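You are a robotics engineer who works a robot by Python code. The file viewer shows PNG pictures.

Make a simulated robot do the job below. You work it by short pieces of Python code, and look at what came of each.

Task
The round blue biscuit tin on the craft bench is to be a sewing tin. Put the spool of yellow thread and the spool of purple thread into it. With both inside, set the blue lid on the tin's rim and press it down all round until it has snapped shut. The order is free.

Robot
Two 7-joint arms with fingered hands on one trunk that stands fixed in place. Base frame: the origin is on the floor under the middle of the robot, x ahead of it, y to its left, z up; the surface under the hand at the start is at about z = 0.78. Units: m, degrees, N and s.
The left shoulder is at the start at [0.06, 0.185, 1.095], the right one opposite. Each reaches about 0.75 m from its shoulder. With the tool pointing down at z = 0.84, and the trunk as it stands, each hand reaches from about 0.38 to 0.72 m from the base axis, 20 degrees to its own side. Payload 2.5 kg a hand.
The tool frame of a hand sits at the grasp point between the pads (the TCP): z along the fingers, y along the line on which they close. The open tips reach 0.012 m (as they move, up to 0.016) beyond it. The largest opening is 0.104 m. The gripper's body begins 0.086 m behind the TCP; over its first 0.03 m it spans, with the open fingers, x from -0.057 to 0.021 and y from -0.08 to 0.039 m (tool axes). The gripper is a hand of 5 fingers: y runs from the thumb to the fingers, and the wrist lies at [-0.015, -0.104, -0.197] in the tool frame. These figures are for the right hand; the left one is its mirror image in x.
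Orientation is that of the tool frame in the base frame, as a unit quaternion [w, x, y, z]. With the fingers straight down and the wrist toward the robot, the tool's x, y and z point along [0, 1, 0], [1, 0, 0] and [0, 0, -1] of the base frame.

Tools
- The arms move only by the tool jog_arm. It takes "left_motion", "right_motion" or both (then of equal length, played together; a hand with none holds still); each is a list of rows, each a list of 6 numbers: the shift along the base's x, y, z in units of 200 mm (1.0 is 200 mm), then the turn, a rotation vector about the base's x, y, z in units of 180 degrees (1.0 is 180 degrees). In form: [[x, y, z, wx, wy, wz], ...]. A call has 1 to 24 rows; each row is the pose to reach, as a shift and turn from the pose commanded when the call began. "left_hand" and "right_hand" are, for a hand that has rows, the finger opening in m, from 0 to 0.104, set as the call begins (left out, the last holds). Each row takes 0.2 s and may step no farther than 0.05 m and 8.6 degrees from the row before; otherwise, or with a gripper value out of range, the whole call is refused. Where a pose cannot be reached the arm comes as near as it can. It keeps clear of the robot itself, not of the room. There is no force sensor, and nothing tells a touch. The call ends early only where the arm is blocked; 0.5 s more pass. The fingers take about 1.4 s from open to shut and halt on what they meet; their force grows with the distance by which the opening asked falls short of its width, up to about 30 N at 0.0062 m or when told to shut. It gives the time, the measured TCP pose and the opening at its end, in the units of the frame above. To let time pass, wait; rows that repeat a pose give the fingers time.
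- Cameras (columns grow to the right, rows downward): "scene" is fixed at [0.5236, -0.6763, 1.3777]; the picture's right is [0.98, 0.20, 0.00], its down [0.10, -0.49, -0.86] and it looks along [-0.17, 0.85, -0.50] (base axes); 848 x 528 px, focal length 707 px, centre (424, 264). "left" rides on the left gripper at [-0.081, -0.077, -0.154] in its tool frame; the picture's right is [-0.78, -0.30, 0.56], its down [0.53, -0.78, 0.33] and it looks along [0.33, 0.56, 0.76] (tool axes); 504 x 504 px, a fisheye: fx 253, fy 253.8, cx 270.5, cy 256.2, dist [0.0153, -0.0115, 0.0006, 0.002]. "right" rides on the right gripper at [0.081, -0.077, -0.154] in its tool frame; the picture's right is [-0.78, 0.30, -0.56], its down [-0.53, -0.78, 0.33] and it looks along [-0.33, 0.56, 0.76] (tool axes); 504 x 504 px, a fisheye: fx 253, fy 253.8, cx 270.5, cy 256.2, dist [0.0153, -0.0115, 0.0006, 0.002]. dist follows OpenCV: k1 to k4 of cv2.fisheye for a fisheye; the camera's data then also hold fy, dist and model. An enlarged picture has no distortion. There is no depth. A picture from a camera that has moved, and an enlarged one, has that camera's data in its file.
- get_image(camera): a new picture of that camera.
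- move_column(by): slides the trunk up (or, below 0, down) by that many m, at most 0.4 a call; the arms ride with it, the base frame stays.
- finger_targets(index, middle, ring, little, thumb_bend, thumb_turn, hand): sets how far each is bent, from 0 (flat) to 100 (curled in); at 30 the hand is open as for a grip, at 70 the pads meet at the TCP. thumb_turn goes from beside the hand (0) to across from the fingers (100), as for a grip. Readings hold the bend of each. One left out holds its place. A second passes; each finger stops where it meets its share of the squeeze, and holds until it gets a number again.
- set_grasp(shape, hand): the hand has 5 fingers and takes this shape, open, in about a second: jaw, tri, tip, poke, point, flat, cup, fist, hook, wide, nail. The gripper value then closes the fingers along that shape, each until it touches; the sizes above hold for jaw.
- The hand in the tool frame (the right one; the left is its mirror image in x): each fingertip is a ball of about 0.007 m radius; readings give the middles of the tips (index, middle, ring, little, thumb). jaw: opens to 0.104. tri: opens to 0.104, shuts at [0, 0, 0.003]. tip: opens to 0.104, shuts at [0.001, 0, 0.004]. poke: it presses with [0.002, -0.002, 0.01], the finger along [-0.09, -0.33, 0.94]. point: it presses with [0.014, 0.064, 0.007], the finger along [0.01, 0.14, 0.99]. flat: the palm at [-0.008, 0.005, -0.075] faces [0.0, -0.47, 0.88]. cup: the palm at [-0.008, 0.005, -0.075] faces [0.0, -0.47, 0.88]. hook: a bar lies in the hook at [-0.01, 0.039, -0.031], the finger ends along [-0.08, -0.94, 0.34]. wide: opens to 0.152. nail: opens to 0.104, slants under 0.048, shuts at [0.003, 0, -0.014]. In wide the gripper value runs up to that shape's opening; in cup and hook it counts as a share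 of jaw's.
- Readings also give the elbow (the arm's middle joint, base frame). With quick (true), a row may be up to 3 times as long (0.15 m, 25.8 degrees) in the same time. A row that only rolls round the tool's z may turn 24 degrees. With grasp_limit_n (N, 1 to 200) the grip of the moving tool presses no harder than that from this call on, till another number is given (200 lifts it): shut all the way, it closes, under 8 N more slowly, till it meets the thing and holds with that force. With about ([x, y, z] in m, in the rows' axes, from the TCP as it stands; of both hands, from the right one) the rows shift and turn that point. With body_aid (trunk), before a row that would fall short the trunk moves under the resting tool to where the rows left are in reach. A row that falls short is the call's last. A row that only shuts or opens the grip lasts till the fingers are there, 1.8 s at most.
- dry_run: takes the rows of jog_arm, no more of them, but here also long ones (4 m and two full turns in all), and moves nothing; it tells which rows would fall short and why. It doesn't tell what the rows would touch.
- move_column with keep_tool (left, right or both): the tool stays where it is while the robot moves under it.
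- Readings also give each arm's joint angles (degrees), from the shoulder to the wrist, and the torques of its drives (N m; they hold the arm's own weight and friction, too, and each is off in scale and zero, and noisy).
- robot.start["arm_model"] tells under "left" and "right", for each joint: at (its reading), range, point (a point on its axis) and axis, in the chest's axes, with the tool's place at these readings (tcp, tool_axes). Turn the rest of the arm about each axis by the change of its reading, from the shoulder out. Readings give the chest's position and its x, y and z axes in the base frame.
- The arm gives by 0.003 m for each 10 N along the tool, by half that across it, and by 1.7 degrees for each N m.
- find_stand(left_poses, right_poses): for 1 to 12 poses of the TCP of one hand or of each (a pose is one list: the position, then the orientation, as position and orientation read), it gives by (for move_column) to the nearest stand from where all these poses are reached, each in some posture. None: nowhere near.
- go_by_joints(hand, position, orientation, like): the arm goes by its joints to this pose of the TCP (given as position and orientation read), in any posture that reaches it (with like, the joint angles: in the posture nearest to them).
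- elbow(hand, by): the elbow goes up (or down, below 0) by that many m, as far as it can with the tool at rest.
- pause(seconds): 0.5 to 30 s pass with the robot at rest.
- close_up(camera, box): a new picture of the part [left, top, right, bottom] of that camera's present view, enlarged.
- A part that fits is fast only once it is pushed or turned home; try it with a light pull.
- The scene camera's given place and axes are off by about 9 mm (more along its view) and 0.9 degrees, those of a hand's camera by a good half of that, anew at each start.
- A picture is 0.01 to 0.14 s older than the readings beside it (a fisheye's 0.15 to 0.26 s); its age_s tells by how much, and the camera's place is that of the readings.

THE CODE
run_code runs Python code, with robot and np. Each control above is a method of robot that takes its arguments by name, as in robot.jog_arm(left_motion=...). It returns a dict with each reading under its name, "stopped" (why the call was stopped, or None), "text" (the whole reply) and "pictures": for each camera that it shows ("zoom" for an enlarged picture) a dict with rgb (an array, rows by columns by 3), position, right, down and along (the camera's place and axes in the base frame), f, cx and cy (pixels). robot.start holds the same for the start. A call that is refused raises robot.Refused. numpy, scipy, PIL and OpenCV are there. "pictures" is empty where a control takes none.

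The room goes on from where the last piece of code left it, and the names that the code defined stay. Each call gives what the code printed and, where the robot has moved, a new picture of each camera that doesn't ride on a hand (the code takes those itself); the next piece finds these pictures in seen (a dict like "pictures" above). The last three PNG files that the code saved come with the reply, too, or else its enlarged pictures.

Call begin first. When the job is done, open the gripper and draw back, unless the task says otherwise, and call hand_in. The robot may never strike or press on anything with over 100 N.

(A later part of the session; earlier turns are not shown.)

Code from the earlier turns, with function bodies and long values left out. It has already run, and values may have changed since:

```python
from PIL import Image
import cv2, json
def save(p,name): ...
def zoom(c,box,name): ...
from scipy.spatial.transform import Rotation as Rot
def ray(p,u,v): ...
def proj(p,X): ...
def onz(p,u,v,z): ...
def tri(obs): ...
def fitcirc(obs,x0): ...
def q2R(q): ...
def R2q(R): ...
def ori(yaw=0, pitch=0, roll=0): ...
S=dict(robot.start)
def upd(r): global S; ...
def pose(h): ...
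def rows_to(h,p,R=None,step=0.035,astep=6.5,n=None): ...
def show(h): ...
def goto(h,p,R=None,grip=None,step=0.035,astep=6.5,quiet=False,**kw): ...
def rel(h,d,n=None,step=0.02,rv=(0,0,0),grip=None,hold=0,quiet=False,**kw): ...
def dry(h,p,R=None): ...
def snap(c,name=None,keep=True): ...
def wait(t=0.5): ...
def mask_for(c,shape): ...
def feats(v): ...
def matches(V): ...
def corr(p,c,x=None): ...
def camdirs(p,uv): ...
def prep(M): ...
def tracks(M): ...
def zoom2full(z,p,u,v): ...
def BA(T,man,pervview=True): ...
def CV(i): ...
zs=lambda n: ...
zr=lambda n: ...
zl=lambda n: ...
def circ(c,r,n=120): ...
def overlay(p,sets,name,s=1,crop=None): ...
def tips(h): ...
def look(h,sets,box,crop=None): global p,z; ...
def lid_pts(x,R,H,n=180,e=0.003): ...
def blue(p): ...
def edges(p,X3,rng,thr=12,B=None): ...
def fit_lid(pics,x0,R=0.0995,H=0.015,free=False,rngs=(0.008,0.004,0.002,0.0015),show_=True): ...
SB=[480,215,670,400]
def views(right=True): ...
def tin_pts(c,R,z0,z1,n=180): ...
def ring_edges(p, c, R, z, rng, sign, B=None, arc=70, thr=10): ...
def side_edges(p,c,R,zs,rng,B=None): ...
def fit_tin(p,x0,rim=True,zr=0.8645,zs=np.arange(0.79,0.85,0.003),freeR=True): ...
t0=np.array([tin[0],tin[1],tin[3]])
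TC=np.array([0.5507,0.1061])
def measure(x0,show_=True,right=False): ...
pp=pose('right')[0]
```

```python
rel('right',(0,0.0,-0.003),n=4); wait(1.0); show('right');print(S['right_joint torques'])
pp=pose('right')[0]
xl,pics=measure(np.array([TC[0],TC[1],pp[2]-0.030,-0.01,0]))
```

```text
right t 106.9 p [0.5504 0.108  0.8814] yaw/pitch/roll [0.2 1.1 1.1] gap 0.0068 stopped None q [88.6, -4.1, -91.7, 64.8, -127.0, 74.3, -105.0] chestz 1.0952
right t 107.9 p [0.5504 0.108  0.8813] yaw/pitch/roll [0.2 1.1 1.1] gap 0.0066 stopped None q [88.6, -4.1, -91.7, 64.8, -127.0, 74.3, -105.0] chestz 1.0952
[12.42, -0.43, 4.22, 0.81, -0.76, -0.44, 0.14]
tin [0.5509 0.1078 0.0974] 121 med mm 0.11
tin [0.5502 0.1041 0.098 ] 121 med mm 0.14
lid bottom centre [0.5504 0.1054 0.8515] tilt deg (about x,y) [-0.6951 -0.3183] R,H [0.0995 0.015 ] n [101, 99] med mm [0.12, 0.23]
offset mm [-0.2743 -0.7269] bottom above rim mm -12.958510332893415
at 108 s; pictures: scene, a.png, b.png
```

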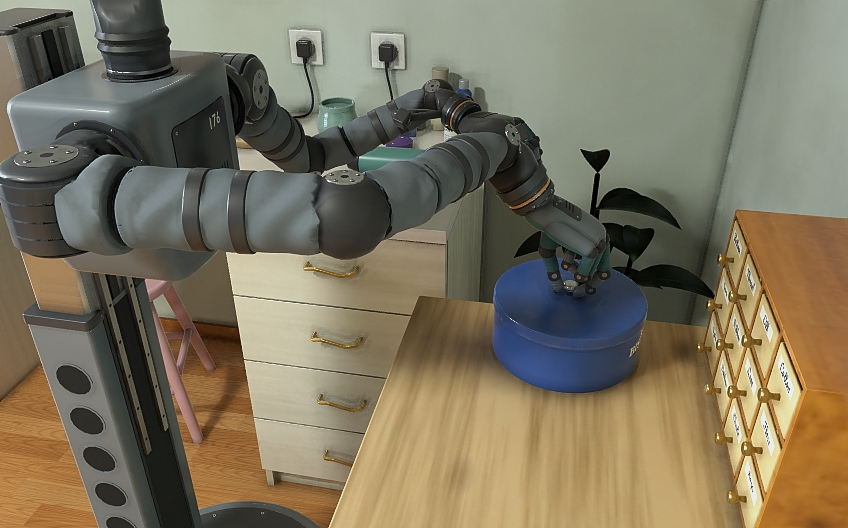

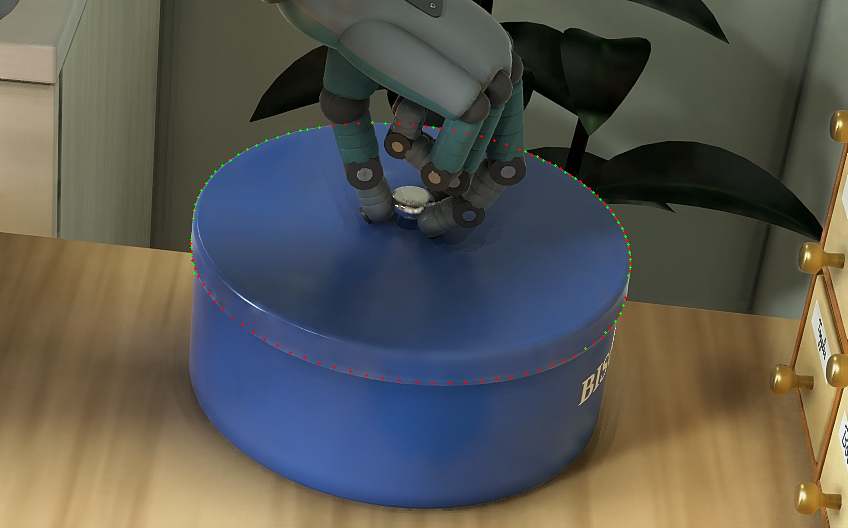

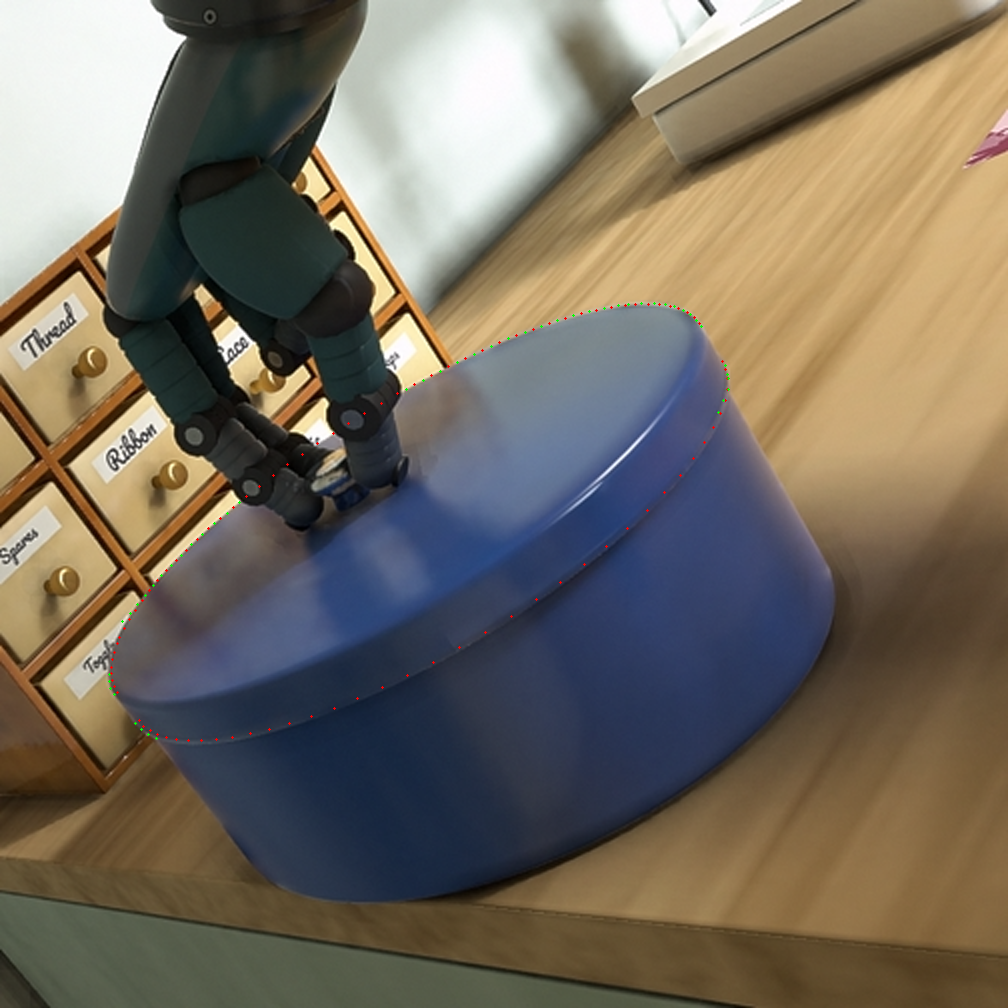

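```python
rel('right',(0,0.0,-0.0015),n=3); wait(1.0); show('right');print(S['right_joint torques'])
xl,pics=measure(xl,show_=False)
rel('right',(0,0,0),n=1,grip=0.042); wait(); show('right')
rel('right',(0,0,0.06),step=0.012); wait()
xl,pics=measure(xl); x_rest=xl.copy(); pics_rest=pics
```

```text
right t 108.5 p [0.5506 0.1083 0.8813] yaw/pitch/roll [0.3 1.1 1.1] gap 0.0066 stopped None q [88.5, -4.3, -91.7, 64.4, -127.0, 74.2, -105.2] chestz 1.0965
right t 109.5 p [0.5506 0.1083 0.8813] yaw/pitch/roll [0.3 1.1 1.1] gap 0.0066 stopped None q [88.5, -4.4, -91.7, 64.4, -127.0, 74.2, -105.2] chestz 1.0964
[12.26, -0.89, 4.28, 0.99, -0.62, -0.71, 0.16]
tin [0.5511 0.1081 0.0974] 121 med mm 0.11
tin [0.5503 0.1043 0.0981] 121 med mm 0.13
lid bottom centre [0.5504 0.1053 0.8516] tilt deg (about x,y) [-0.6703 -0.3296] R,H [0.0995 0.015 ] n [99, 97] med mm [0.12, 0.17]
offset mm [-0.2833 -0.7846] bottom above rim mm -12.910349430114486
right t 111.4 p [0.5474 0.1082 0.8811] yaw/pitch/roll [0.3 0.9 1.2] gap 0.0498 stopped None q [88.5, -4.4, -91.7, 64.3, -126.8, 74.2, -105.3] chestz 1.0955
right t 112.0 p [0.5475 0.108  0.8814] yaw/pitch/roll [0.3 0.8 1.1] gap 0.0473 stopped None q [88.5, -4.5, -91.6, 64.0, -126.6, 74.2, -105.5] chestz 1.0955
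right t 113.5 p [0.5496 0.1083 0.9406] yaw/pitch/roll [0.3 1.  1. ] gap 0.0415 stopped None q [95.0, -4.6, -87.9, 63.9, -121.6, 79.0, -108.9] chestz 1.0945
tin [0.5511 0.1081 0.0974] 121 med mm 0.13
tin [0.5503 0.1045 0.098 ] 121 med mm 0.14
lid bottom centre [0.5505 0.1053 0.8515] tilt deg (about x,y) [-0.2761 -0.1074] R,H [0.0995 0.015 ] n [121, 112] med mm [0.09, 0.21]
offset mm [-0.2169 -0.7758] bottom above rim mm -12.95251369410877
at 114 s; pictures: scene, a.png, b.png
```

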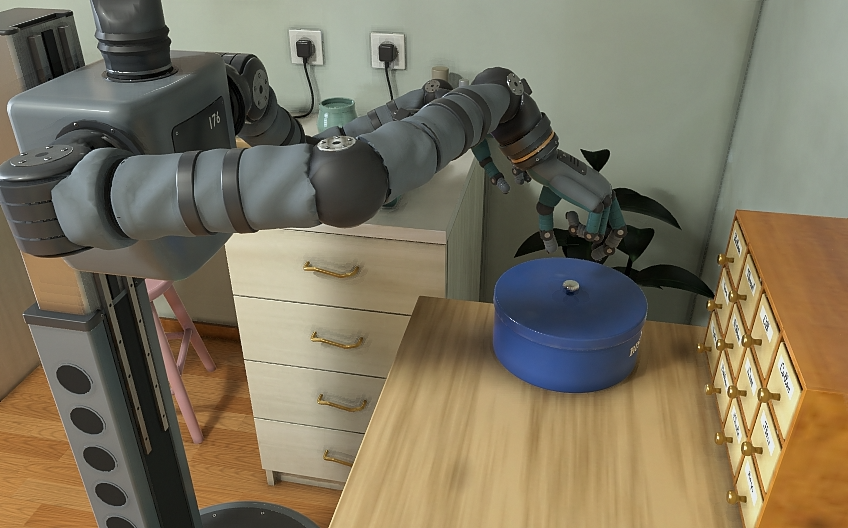

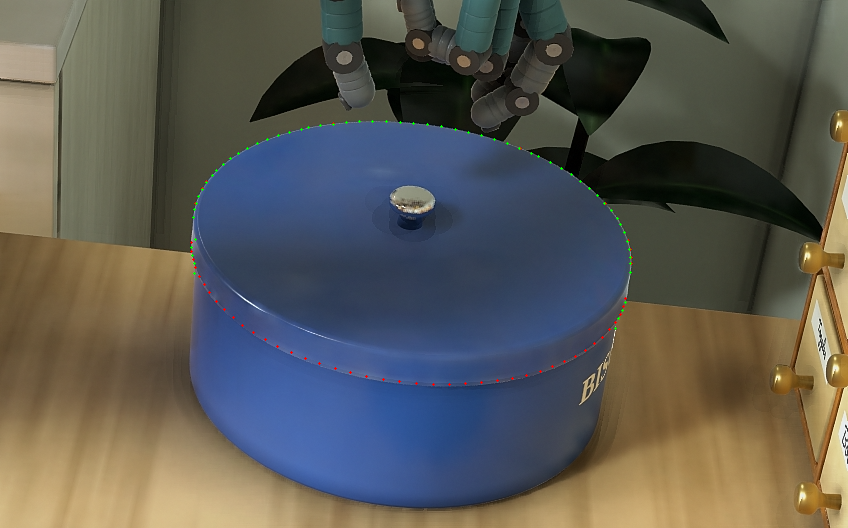

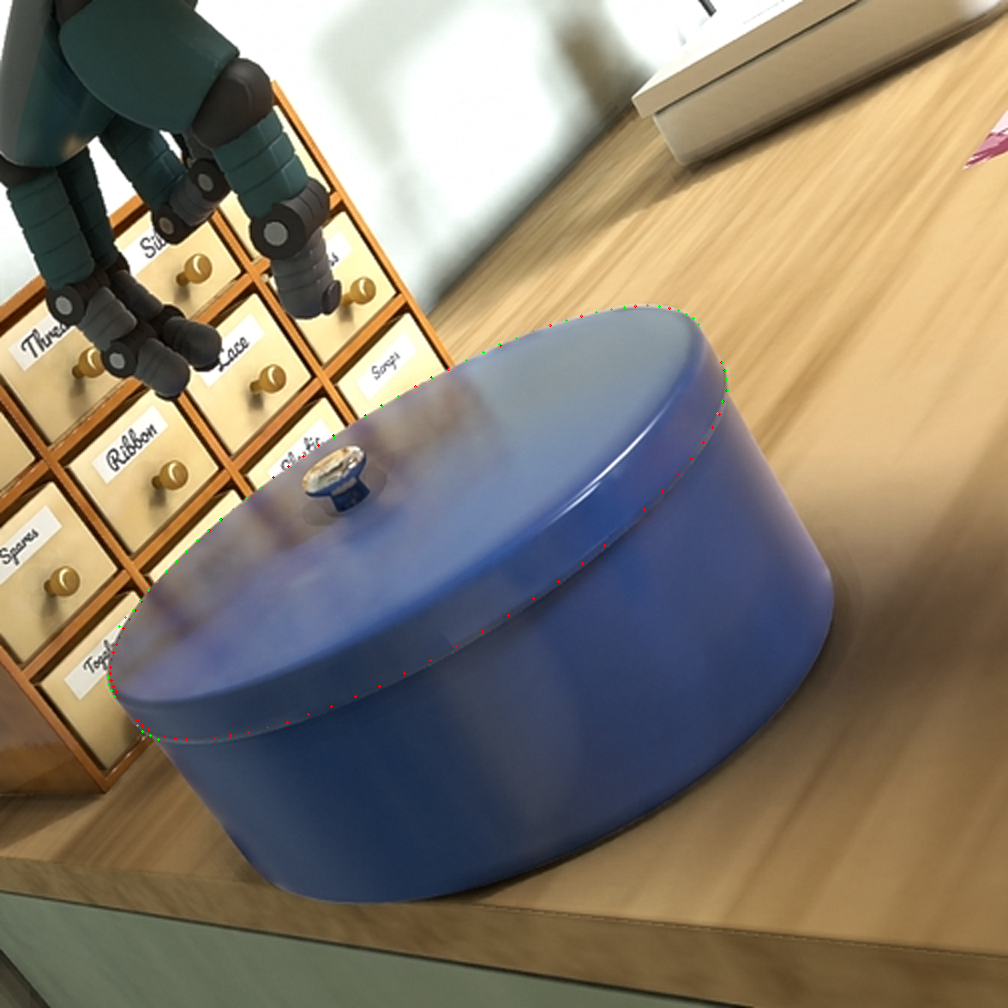

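```python
sc=corr(seen['scene'],'scene')
print('table left edge',onz(sc,419,296,.7805),onz(sc,490,303,.7805),onz(sc,660,321,.7805),onz(sc,706,326,.7805))
upd(robot.set_grasp(shape='fist',hand='right')); wait(); show('right')
print(np.array(S['right_fingertips']),S['right_bend'])
pl=corr(robot.close_up(camera='left',box=[270,90,430,250])['pictures']['zoom'],'left')
z=corr(robot.close_up(camera='scene',box=[490,150,680,310])['pictures']['zoom'],'scene')
pp,RR=pose('right')
g=np.array([[0,y,-0.012] for y in np.arange(-0.04,0.041,0.01)]);g2=np.array([[x,0.02,-0.012] for x in np.arange(-0.04,0.021,0.01)])
overlay(pl,[tips('right'),pp+RR.apply(g),pp+RR.apply(g2)],'b',s=2);overlay(z,[tips('right'),pp+RR.apply(g),pp+RR.apply(g2)],'z')
```

```text
table left edge [0.3298 0.192  0.7805] [0.439  0.1943 0.7805] [0.6869 0.1964 0.7805] [0.7507 0.1966 0.7805]
right t 116.1 p [0.5498 0.1082 0.9405] yaw/pitch/roll [0.3 1.  1. ] gap 0.0959 stopped None q [95.0, -4.5, -87.9, 63.9, -121.7, 79.0, -108.9] chestz 1.0945
[[ 0.0065 -0.0054 -0.0588]
 [-0.0096 -0.0069 -0.0577]
 [-0.0244 -0.0106 -0.062 ]
 [-0.0369 -0.0098 -0.0671]
 [ 0.0196  0.0175 -0.0195]] [100.0, 100.0, 100.0, 100.0, 85.0, 84.0]
at 116 s; pictures: scene, b.png, z.png
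```

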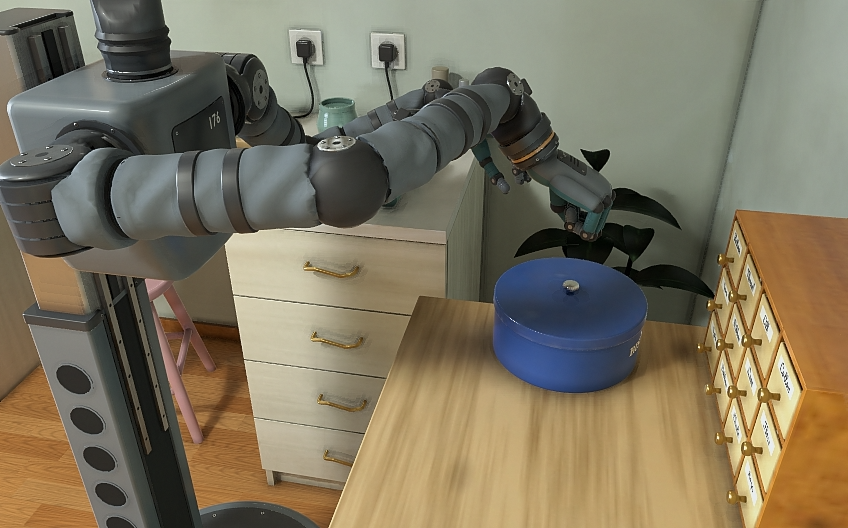

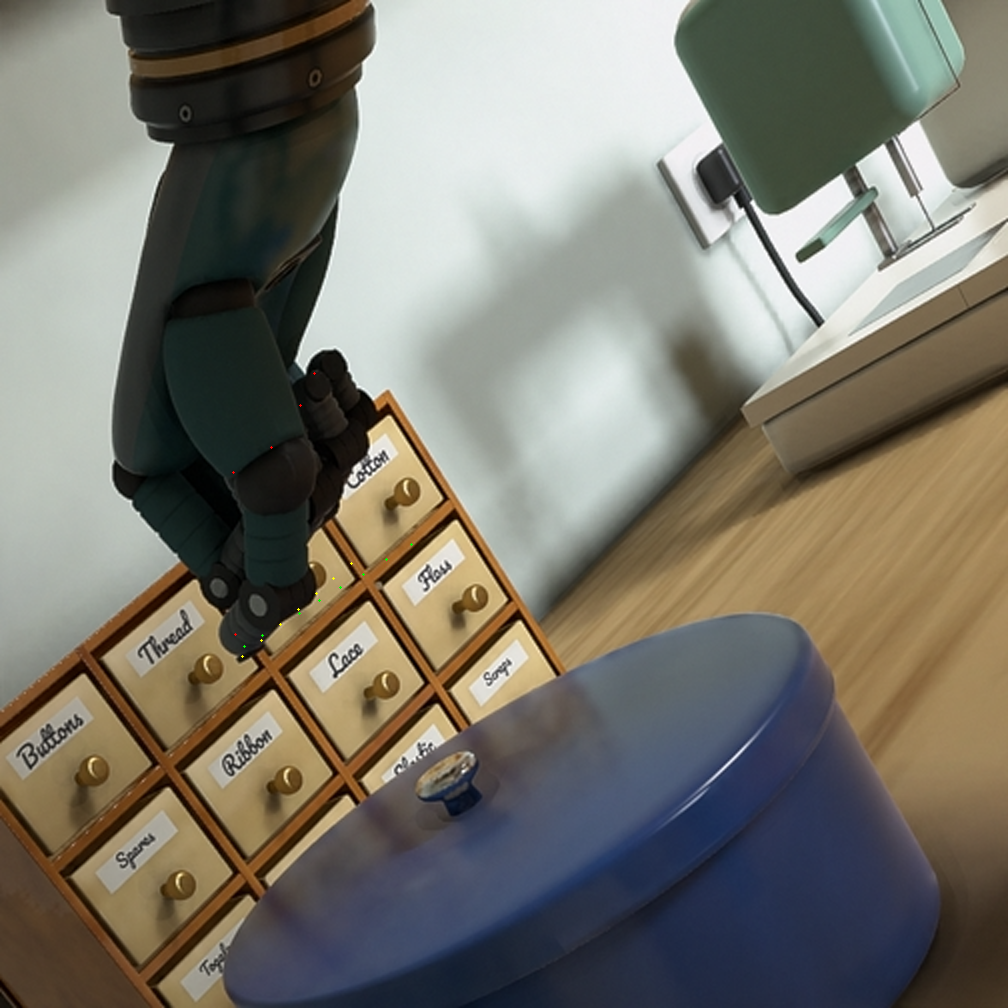

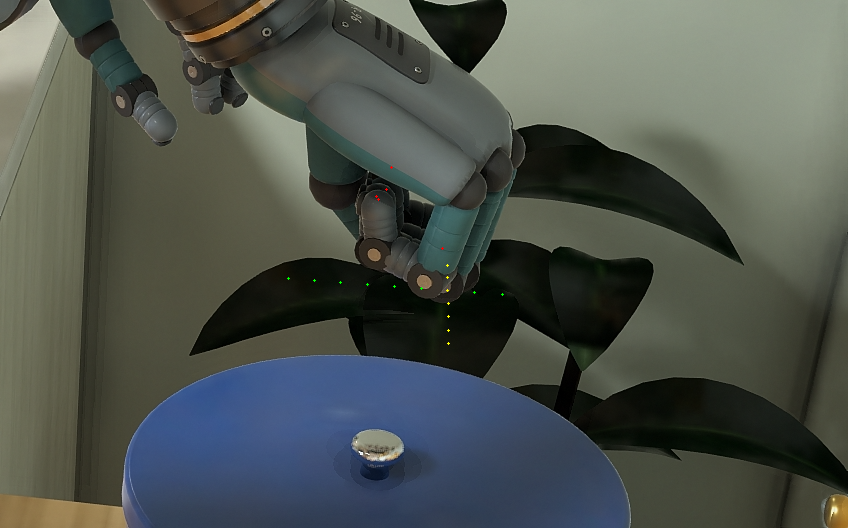

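```python
def jac(h,pt):
    m=robot.start['arm_model'][h];q=np.radians(np.array(S[h+'_joint angles'])-m['at'])
    Rr=Rot.identity();t=np.zeros(3);ax=[];po=[]
    for a,p_,d in zip(np.array(m['axis']),np.array(m['point']),q):
        a=a/np.linalg.norm(a);ax.append(Rr.apply(a));po.append(Rr.apply(p_)+t)
        Rj=Rot.from_rotvec(a*d);t=t+Rr.apply(p_-Rj.apply(p_));Rr=Rr*Rj
    C=np.array(S['chest axes']).T;c=np.array(S['chest position'])
    return np.array([np.cross(C@a,pt-(c+C@p_)) for a,p_ in zip(ax,po)])
def force(h,tau0):
    p_,R_=pose(h);J=jac(h,p_+R_.apply([0.002,-0.002,0.01]))
    return np.linalg.lstsq(J,tau0-np.array(S[h+'_joint torques']),rcond=None)[0]
upd(robot.set_grasp(shape='poke',hand='right')); wait(); print(np.array(S['right_fingertips']),S['right_bend'])
TOP=0.8665
def above(ang,r,h=0.012):
    a=np.radians(ang);return np.array([TC[0]+r*np.cos(a)+0.002,TC[1]+r*np.sin(a)-0.002,TOP+0.01+h])
goto('right',above(-90,0.078,0.05),ori(0),step=0.02)
goto('right',above(-90,0.078,0.005),ori(0),step=0.012); wait(); show('right')
tau0=np.array(S['right_joint torques'])
for i in range(4):
    rel('right',(0,0,-0.003),n=2,quiet=True); 
    print(pose('right')[0],'F',force('right',tau0).round(1),S['right_fingertips'][0],S['right_bend'][0],S['stopped'])
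xl,pics=measure(xl)
```

```text
[[ 0.0017  0.0005  0.0027]
 [-0.0087 -0.0028 -0.0472]
 [-0.0246 -0.0066 -0.056 ]
 [-0.0371 -0.0079 -0.0619]
 [ 0.0062 -0.0031 -0.0411]] [71.0, 93.0, 95.0, 96.0, 100.0, 100.0]
right t 119.7 p [0.5535 0.0245 0.9267] yaw/pitch/roll [0.3 0.2 0.3] gap 0.0 stopped None q [92.0, 11.8, -86.6, 79.0, -123.3, 79.4, -110.8] chestz 1.0957
right t 120.9 p [0.5526 0.0265 0.8807] yaw/pitch/roll [-0.2  0.2 -0.2] gap 0.0 stopped None q [87.7, 11.2, -90.1, 79.1, -127.6, 76.3, -107.2] chestz 1.0957
right t 121.4 p [0.5522 0.0271 0.882 ] yaw/pitch/roll [-0.2 -0.3 -0.5] gap 0.0 stopped None q [87.9, 10.7, -90.0, 78.2, -126.9, 76.5, -107.9] chestz 1.0957
[0.5521 0.0276 0.8796] F [ 0.1 -0.7  1.8] [0.0021, 0.0003, 0.0025] 71.0 None
[0.5539 0.0255 0.8777] F [0.  0.2 5.4] [0.0028, -0.0012, 0.0037] 71.0 None
[0.5534 0.0259 0.8773] F [-2.2 -2.7 10.6] [0.0022, -0.0009, 0.0019] 71.0 None
[0.5535 0.0263 0.8775] F [-1.3 -2.8 14.5] [0.0022, -0.0009, 0.0019] 71.0 None
tin [0.5511 0.1081 0.0974] 121 med mm 0.09
tin [0.5502 0.1046 0.098 ] 121 med mm 0.16
lid bottom centre [0.5505 0.1054 0.8515] tilt deg (about x,y) [-0.2463 -0.1512] R,H [0.0995 0.015 ] n [87, 102] med mm [0.09, 0.21]
offset mm [-0.239  -0.7041] bottom above rim mm -13.007281524209823
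at 125 s; pictures: scene, a.png, b.png
```

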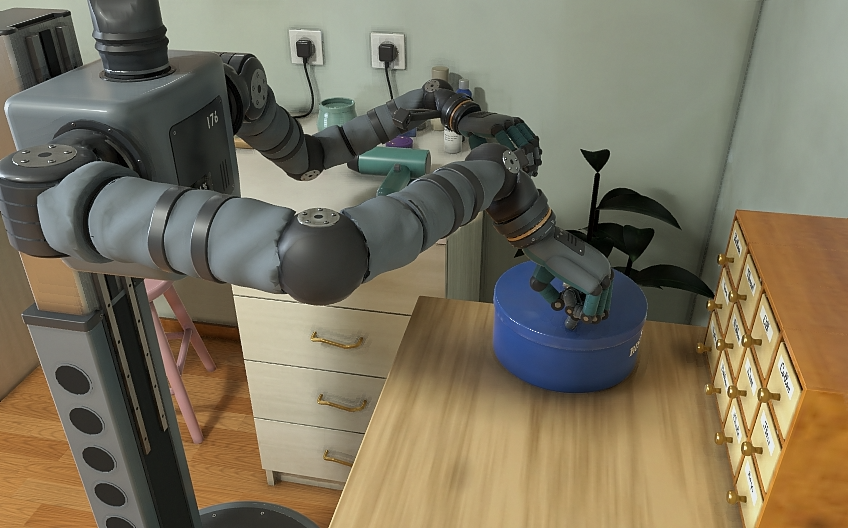

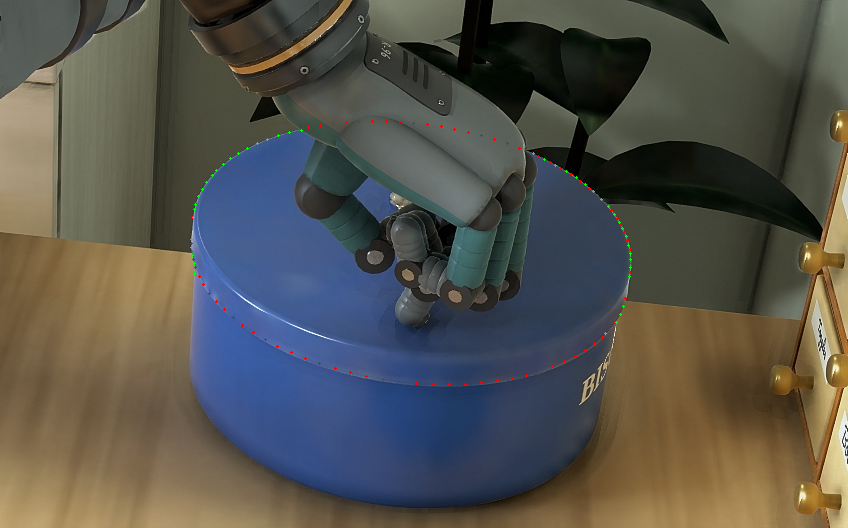

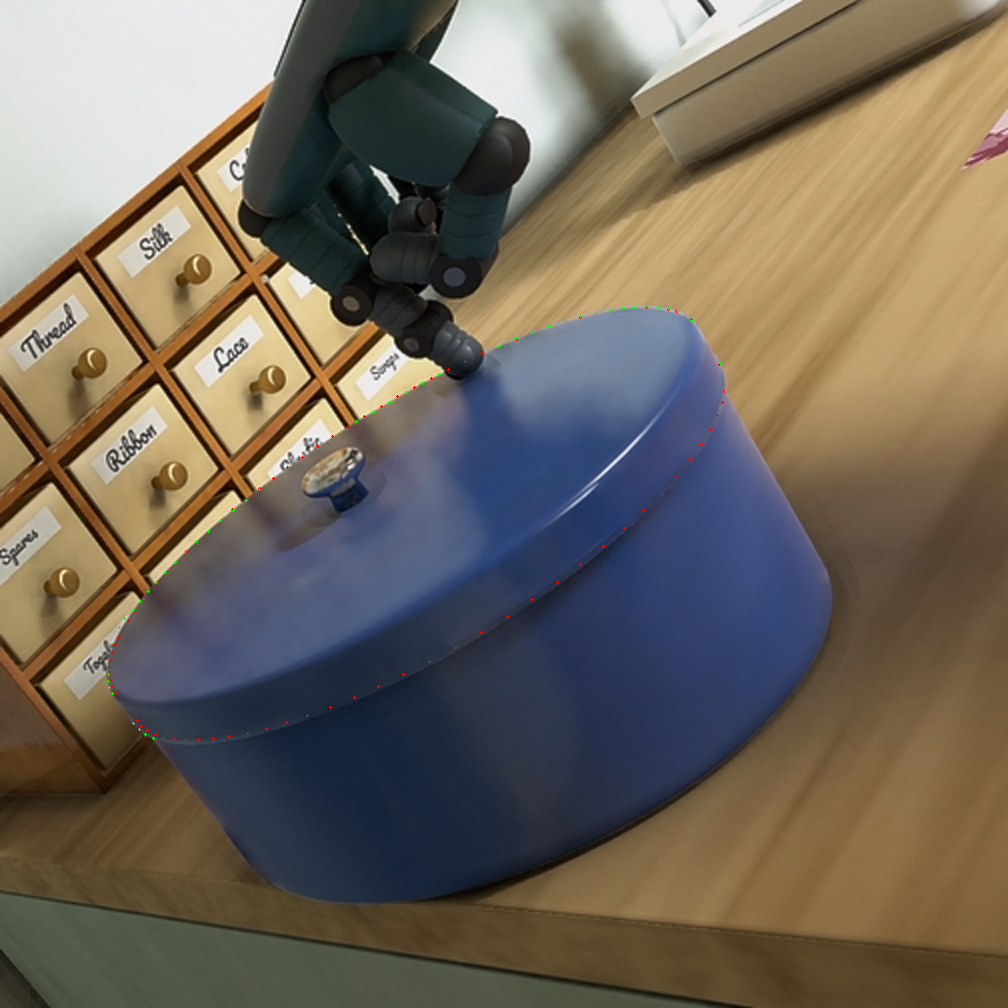

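```python
for i in range(4):
    rel('right',(0,0,-0.0025),n=2,quiet=True); 
    F=force('right',tau0)
    print(pose('right')[0],'F',F.round(1),S['right_fingertips'][0],S['right_bend'][0],S['stopped'],S['chest position'],S['right_joint torques'])
    if F[2]>29 or S['stopped']: break
show('right')
xl,pics=measure(xl)
```

```text
[0.5537 0.0263 0.8775] F [-0.2 -1.3 17.5] [0.0032, -0.0003, 0.002] 72.0 None [0.0017, 0.0012, 1.0955] [4.4, 0.11, -0.37, 0.82, 0.8, 0.15, 0.05]
[0.5566 0.0255 0.877 ] F [ 0.9 -2.9 20.6] [0.0033, -0.0028, 0.0023] 72.0 None [0.0017, 0.0011, 1.0955] [2.66, -1.22, -1.18, 1.2, 1.51, 0.24, -0.09]
[0.5569 0.0264 0.8759] F [ 2.3 -2.2 23.8] [0.0025, -0.004, 0.0004] 73.0 None [0.0015, 0.0029, 1.0964] [0.65, -0.88, -2.29, 1.62, 1.91, 0.41, -0.07]
[0.5571 0.0261 0.8764] F [ 2.4 -3.9 26.1] [0.0038, -0.0031, 0.0004] 73.0 None [0.0011, 0.0027, 1.0964] [-0.54, -1.91, -2.54, 1.8, 2.3, 0.36, -0.14]
right t 128.1 p [0.5571 0.0261 0.8764] yaw/pitch/roll [-0.3  1.   0.2] gap 0.0 stopped None q [86.9, 10.7, -90.6, 77.2, -128.7, 74.4, -107.4] chestz 1.0964
tin [0.551  0.1082 0.0975] 121 med mm 0.1
tin [0.5479 0.1074 0.0972] 121 med mm 0.12
lid bottom centre [0.5506 0.1062 0.8508] tilt deg (about x,y) [-0.0994  0.0257] R,H [0.0995 0.015 ] n [83, 106] med mm [0.09, 0.14]
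offset mm [-0.0692  0.1365] bottom above rim mm -13.705641511394306
at 128 s; pictures: scene, a.png, b.png
```

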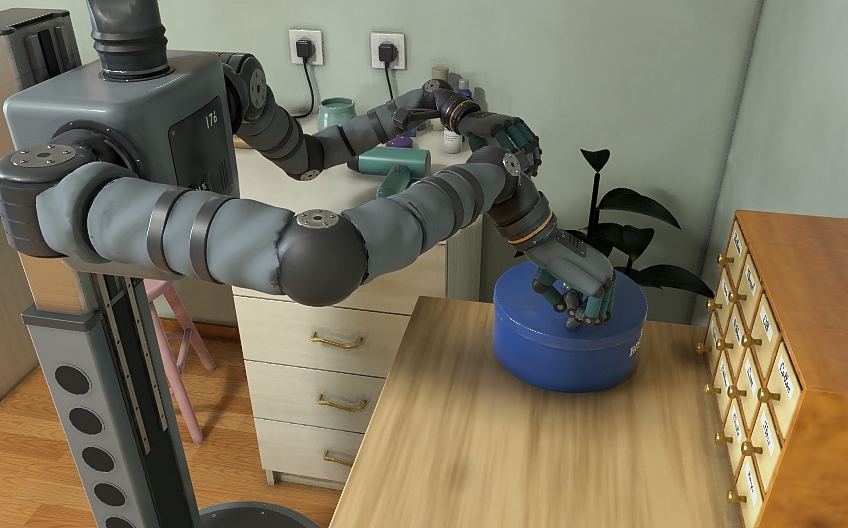

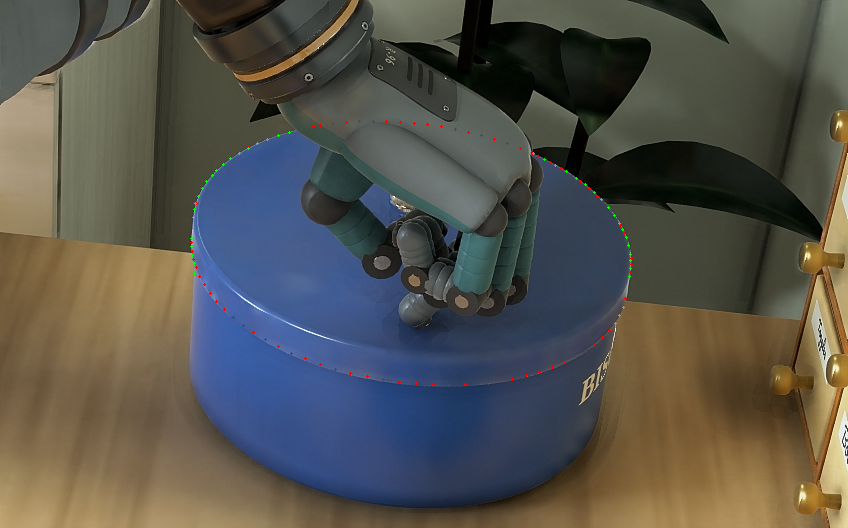

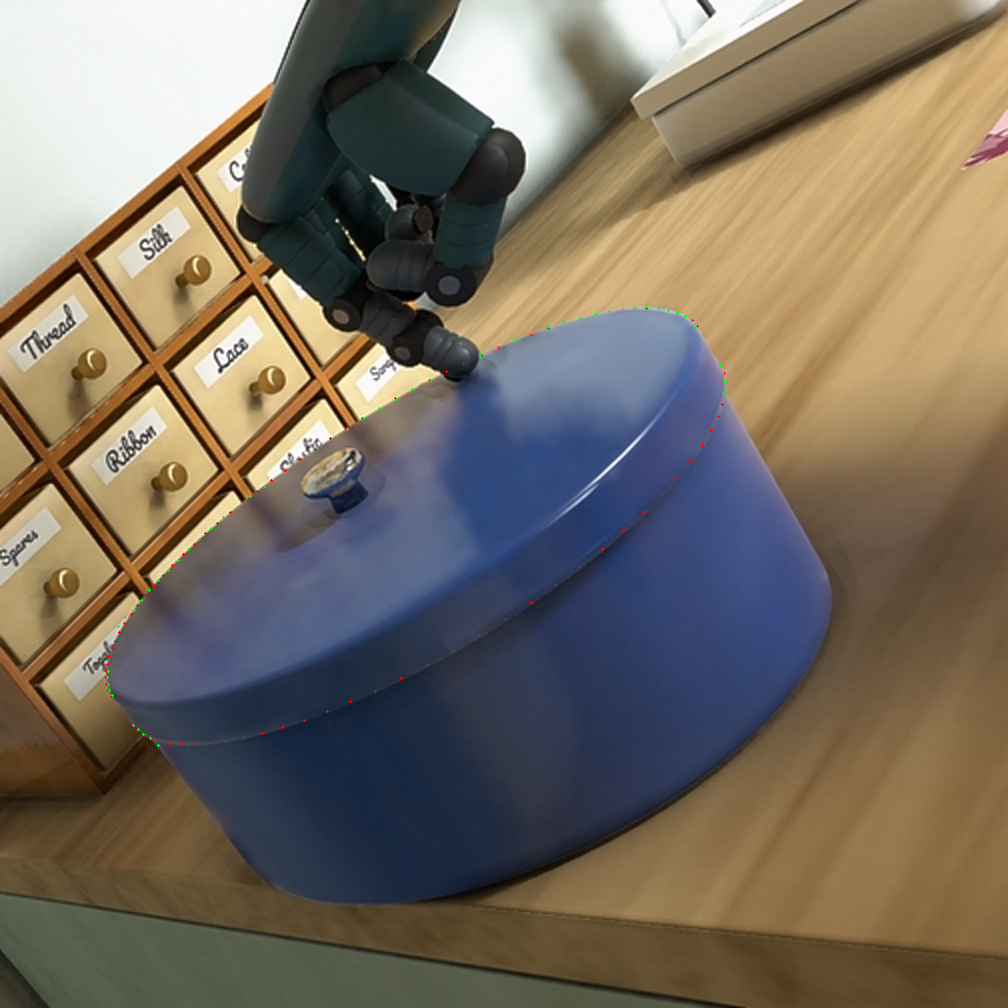

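```python
rel('right',(0,0,0.024),n=4); rel('right',(0,0,0.05)); wait()
def scene_fit(tag=''):
    zz=robot.close_up(camera='scene',box=SB)['pictures']['zoom'];pz=corr(zz,'scene')
    t=fit_tin(pz,t0,rim=False,zs=np.arange(0.79,0.84,0.002))
    return pz
def shift(pa,pb,box):
    a=cv2.cvtColor(pa['rgb'],cv2.COLOR_RGB2GRAY).astype(np.float32);b=cv2.cvtColor(pb['rgb'],cv2.COLOR_RGB2GRAY).astype(np.float32)
    a=a[box[1]:box[3],box[0]:box[2]];b=b[box[1]:box[3],box[0]:box[2]]
    W=np.eye(2,3,dtype=np.float32)
    try: _,W=cv2.findTransformECC(a,b,W,cv2.MOTION_TRANSLATION,(3,100,1e-5),None,3)
    except Exception as e: return None
    return W[:,2]
xl,pics=measure(xl)
print('knob px shift',shift(pics_rest[0],pics[0],(380,175,445,240)),'(2.3 px per mm)')
A=np.vstack([pics_rest[0]['rgb'][100:400,170:650],pics[0]['rgb'][100:400,170:650]]);Image.fromarray(A).resize((960,1200),Image.BICUBIC).save('c.png')
```

```text
right t 129.5 p [0.5524 0.0272 0.8843] yaw/pitch/roll [-0.2 -0.1 -0.4] gap 0.0 stopped None q [88.3, 10.8, -90.1, 78.5, -126.7, 76.5, -107.7] chestz 1.0949
right t 130.7 p [0.5527 0.0271 0.934 ] yaw/pitch/roll [-0.2 -0.1 -0.4] gap 0.0 stopped None q [93.5, 10.8, -87.0, 77.9, -121.8, 80.4, -110.9] chestz 1.0949
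tin [0.551  0.1083 0.0975] 121 med mm 0.1
tin [0.55   0.1079 0.0973] 121 med mm 0.15
lid bottom centre [0.5506 0.1062 0.8509] tilt deg (about x,y) [-0.2463 -0.0121] R,H [0.0995 0.015 ] n [91, 119] med mm [0.06, 0.13]
offset mm [-0.105   0.0578] bottom above rim mm -13.616992008007589
knob px shift [-1.3176 -0.2939] (2.3 px per mm)
at 131 s; pictures: scene, a.png, b.png, c.png
```

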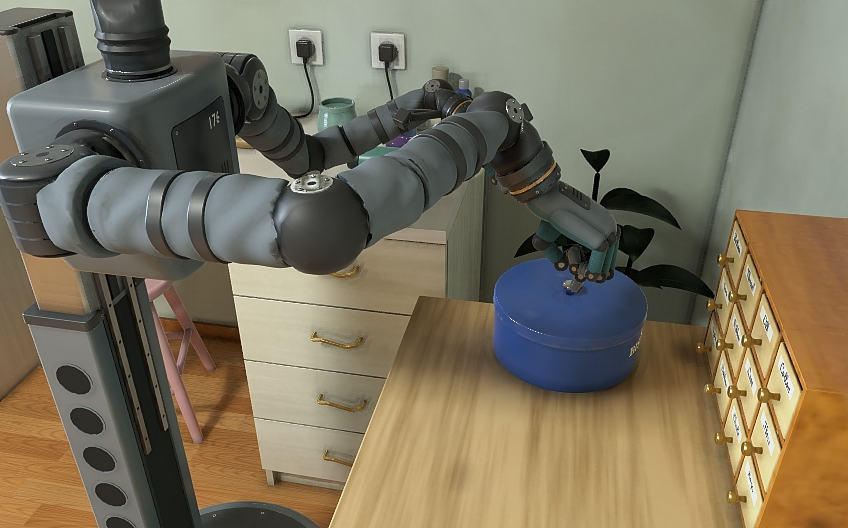

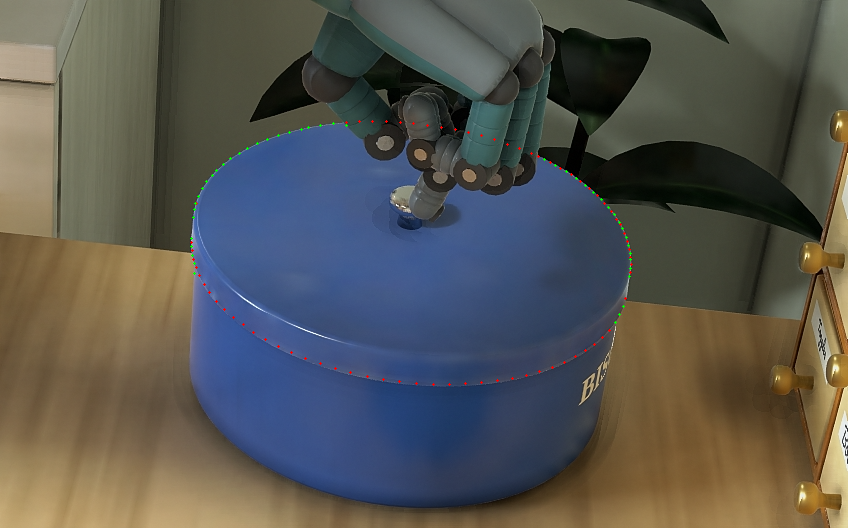

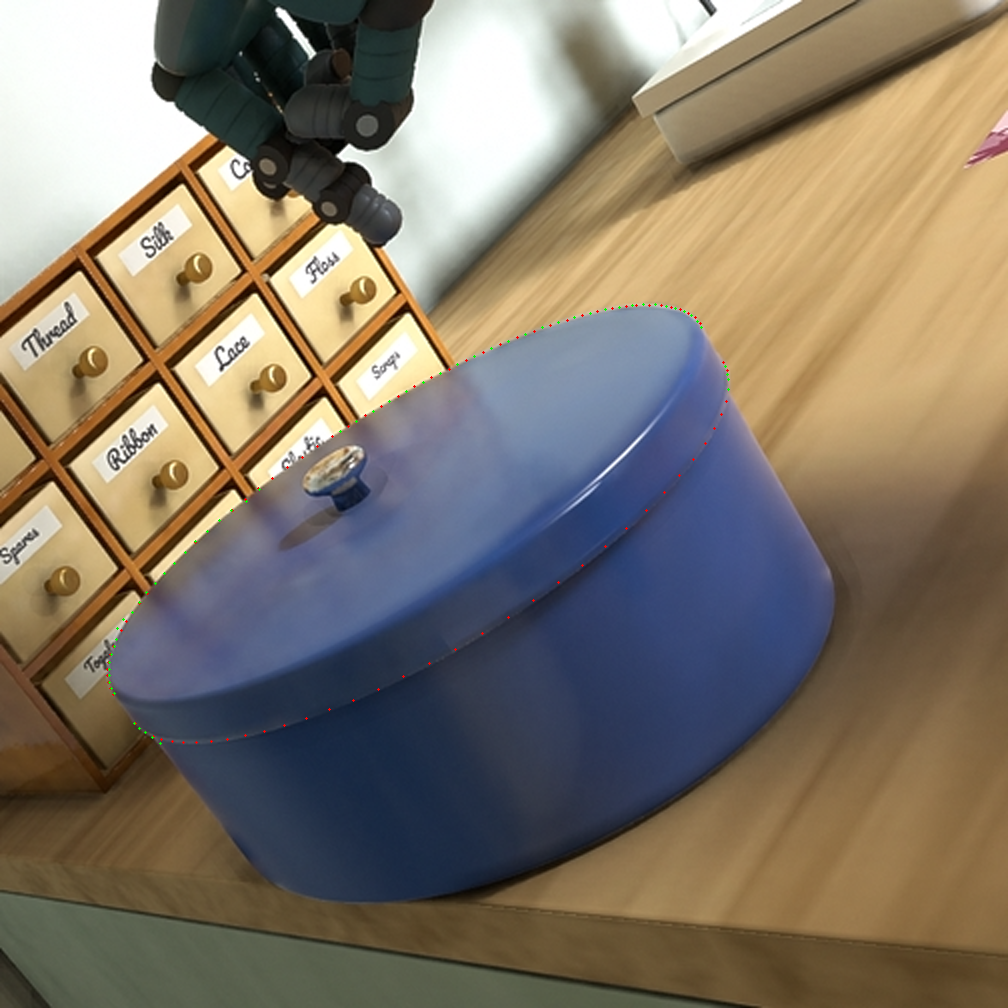

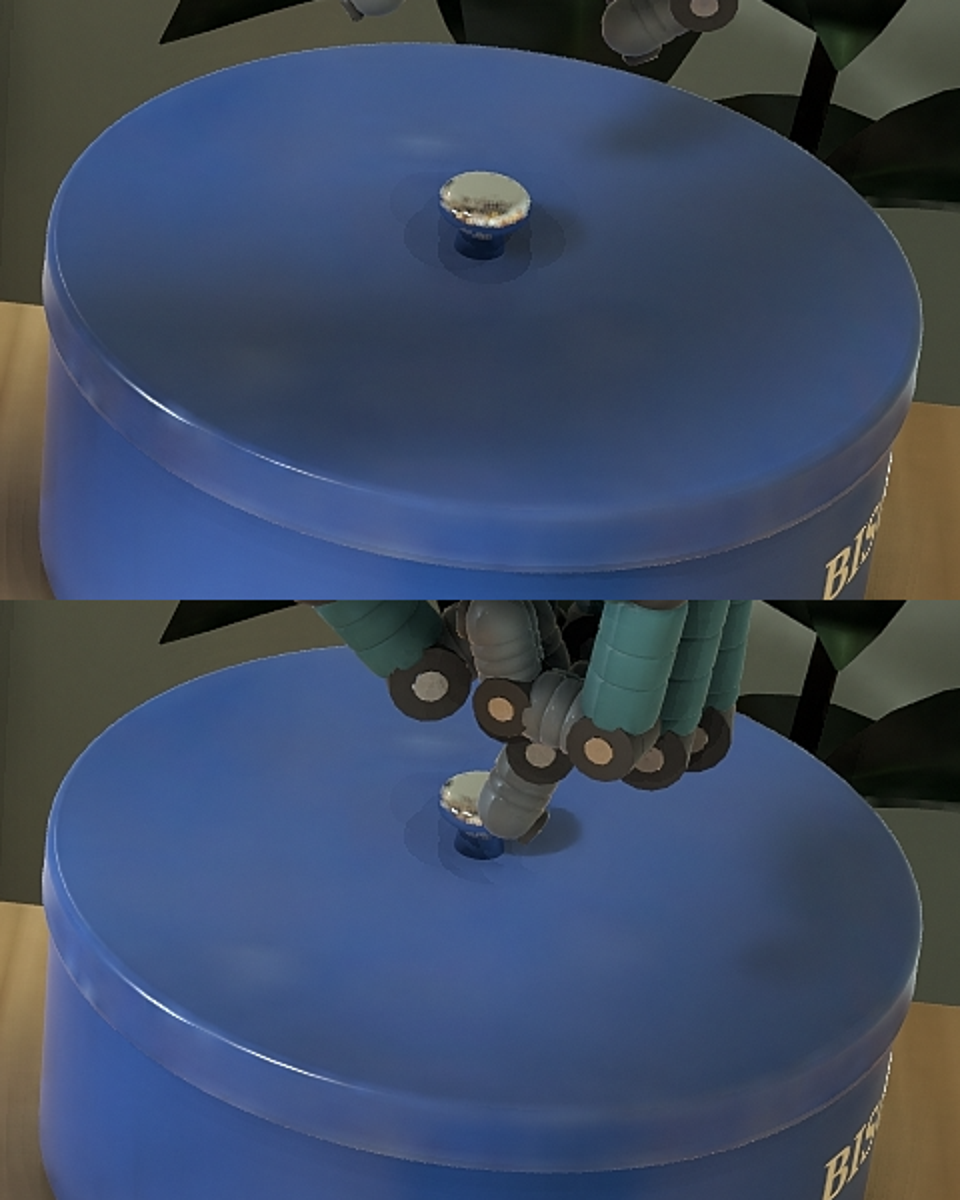

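```python
def tgt(ang,r,h,R):
    a=np.radians(ang);c=np.array([TC[0]+r*np.cos(a),TC[1]+r*np.sin(a),TOP+0.007+h])
    return c-R.apply([0.002,0.0,0.003])
plan=[(-45,0.078,10),(0,0.078,15),(45,0.075,20),(90,0.066,20),(135,0.075,15),(180,0.078,10),(-135,0.078,0),(-90,0.078,0)]
for ang,r_,yaw in plan:
    R=ori(yaw,8)
    t=robot.dry_run(right_motion=rows_to('right',tgt(ang,r_,-0.02,R),R,0.04,8))['text'];print(ang,t.split('\n')[0])
```

```text
-45 every row is in reach
0 every row is in reach
45 every row is in reach
90 every row is in reach
135 every row is in reach
180 every row is in reach
-135 every row is in reach
-90 every row is in reach
at 131 s; pictures: scene
```

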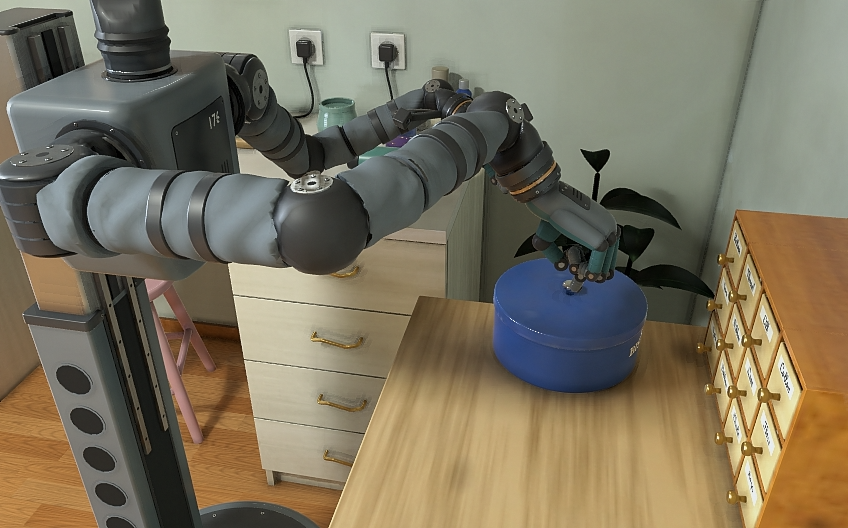

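```python
def press(ang,r_,yaw,Fmax=26,maxover=0.021,pitch=8,h0=0):
    R=ori(yaw,pitch)
    goto('right',tgt(ang,r_,0.035+h0,R),R,step=0.02,quiet=True)
    goto('right',tgt(ang,r_,0.005+h0,R),R,step=0.01,quiet=True); wait()
    p0=pose('right')[0];gap=p0[2]-tgt(ang,r_,h0,R)[2]
    tau0=np.array(S['right_joint torques']);d=0
    step=gap+0.008
    while True:
        r=rel('right',(0,0,-step),step=0.003,quiet=True);d+=step
        F=force('right',tau0)
        print(' ang',ang,'over mm',round((d-gap)*1000,1),'F',F.round(1),'tip',tips('right')[0],'bend',S['right_bend'][0],r['stopped'])
        if F[2]>=Fmax or d-gap>=maxover or r['stopped'] or np.hypot(F[0],F[1])>9: break
        step=0.003
    wait(0.5)
    if not r['stopped']: rel('right',(0,0,d),step=0.005,quiet=True)
    pp=pose('right')[0]
    goto('right',(pp[0],pp[1],tgt(ang,r_,0.035+h0,R)[2]),None,step=0.015,quiet=True)
for a in plan[:2]: press(*a)
xl,pics=measure(xl)
```

```text
ang -45 over mm 8.0 F [-0.8 -2.6 15.4] tip [0.606  0.0511 0.8741] bend 71.0 None
 ang -45 over mm 11.0 F [-0.8 -1.3 18.2] tip [0.6058 0.0512 0.8742] bend 71.0 None
 ang -45 over mm 14.0 F [-2.4 -2.6 23.4] tip [0.6061 0.0513 0.8739] bend 71.0 None
 ang -45 over mm 17.0 F [-2.6 -3.1 27.9] tip [0.6059 0.0513 0.874 ] bend 71.0 None
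 ang 0 over mm 8.0 F [-0.9 -3.2 12.8] tip [0.6303 0.1048 0.8736] bend 71.0 None
 ang 0 over mm 11.0 F [-2.4 -3.6 17. ] tip [0.6306 0.1049 0.8737] bend 71.0 None
 ang 0 over mm 14.0 F [-1.5 -4.  21.9] tip [0.6306 0.1088 0.8736] bend 71.0 None
 ang 0 over mm 17.0 F [-1.1 -2.6 24.8] tip [0.6296 0.1081 0.8738] bend 71.0 None
 ang 0 over mm 20.0 F [-2.2 -3.2 29.3] tip [0.6297 0.1084 0.874 ] bend 71.0 None
tin [0.5512 0.1084 0.0974] 121 med mm 0.11
tin [0.55   0.1084 0.0972] 121 med mm 0.16
lid bottom centre [0.5506 0.1062 0.8509] tilt deg (about x,y) [-0.2251  0.034 ] R,H [0.0995 0.015 ] n [122, 120] med mm [0.08, 0.18]
offset mm [-0.0702  0.1389] bottom above rim mm -13.568880861868582
at 150 s; pictures: scene, a.png, b.png
```

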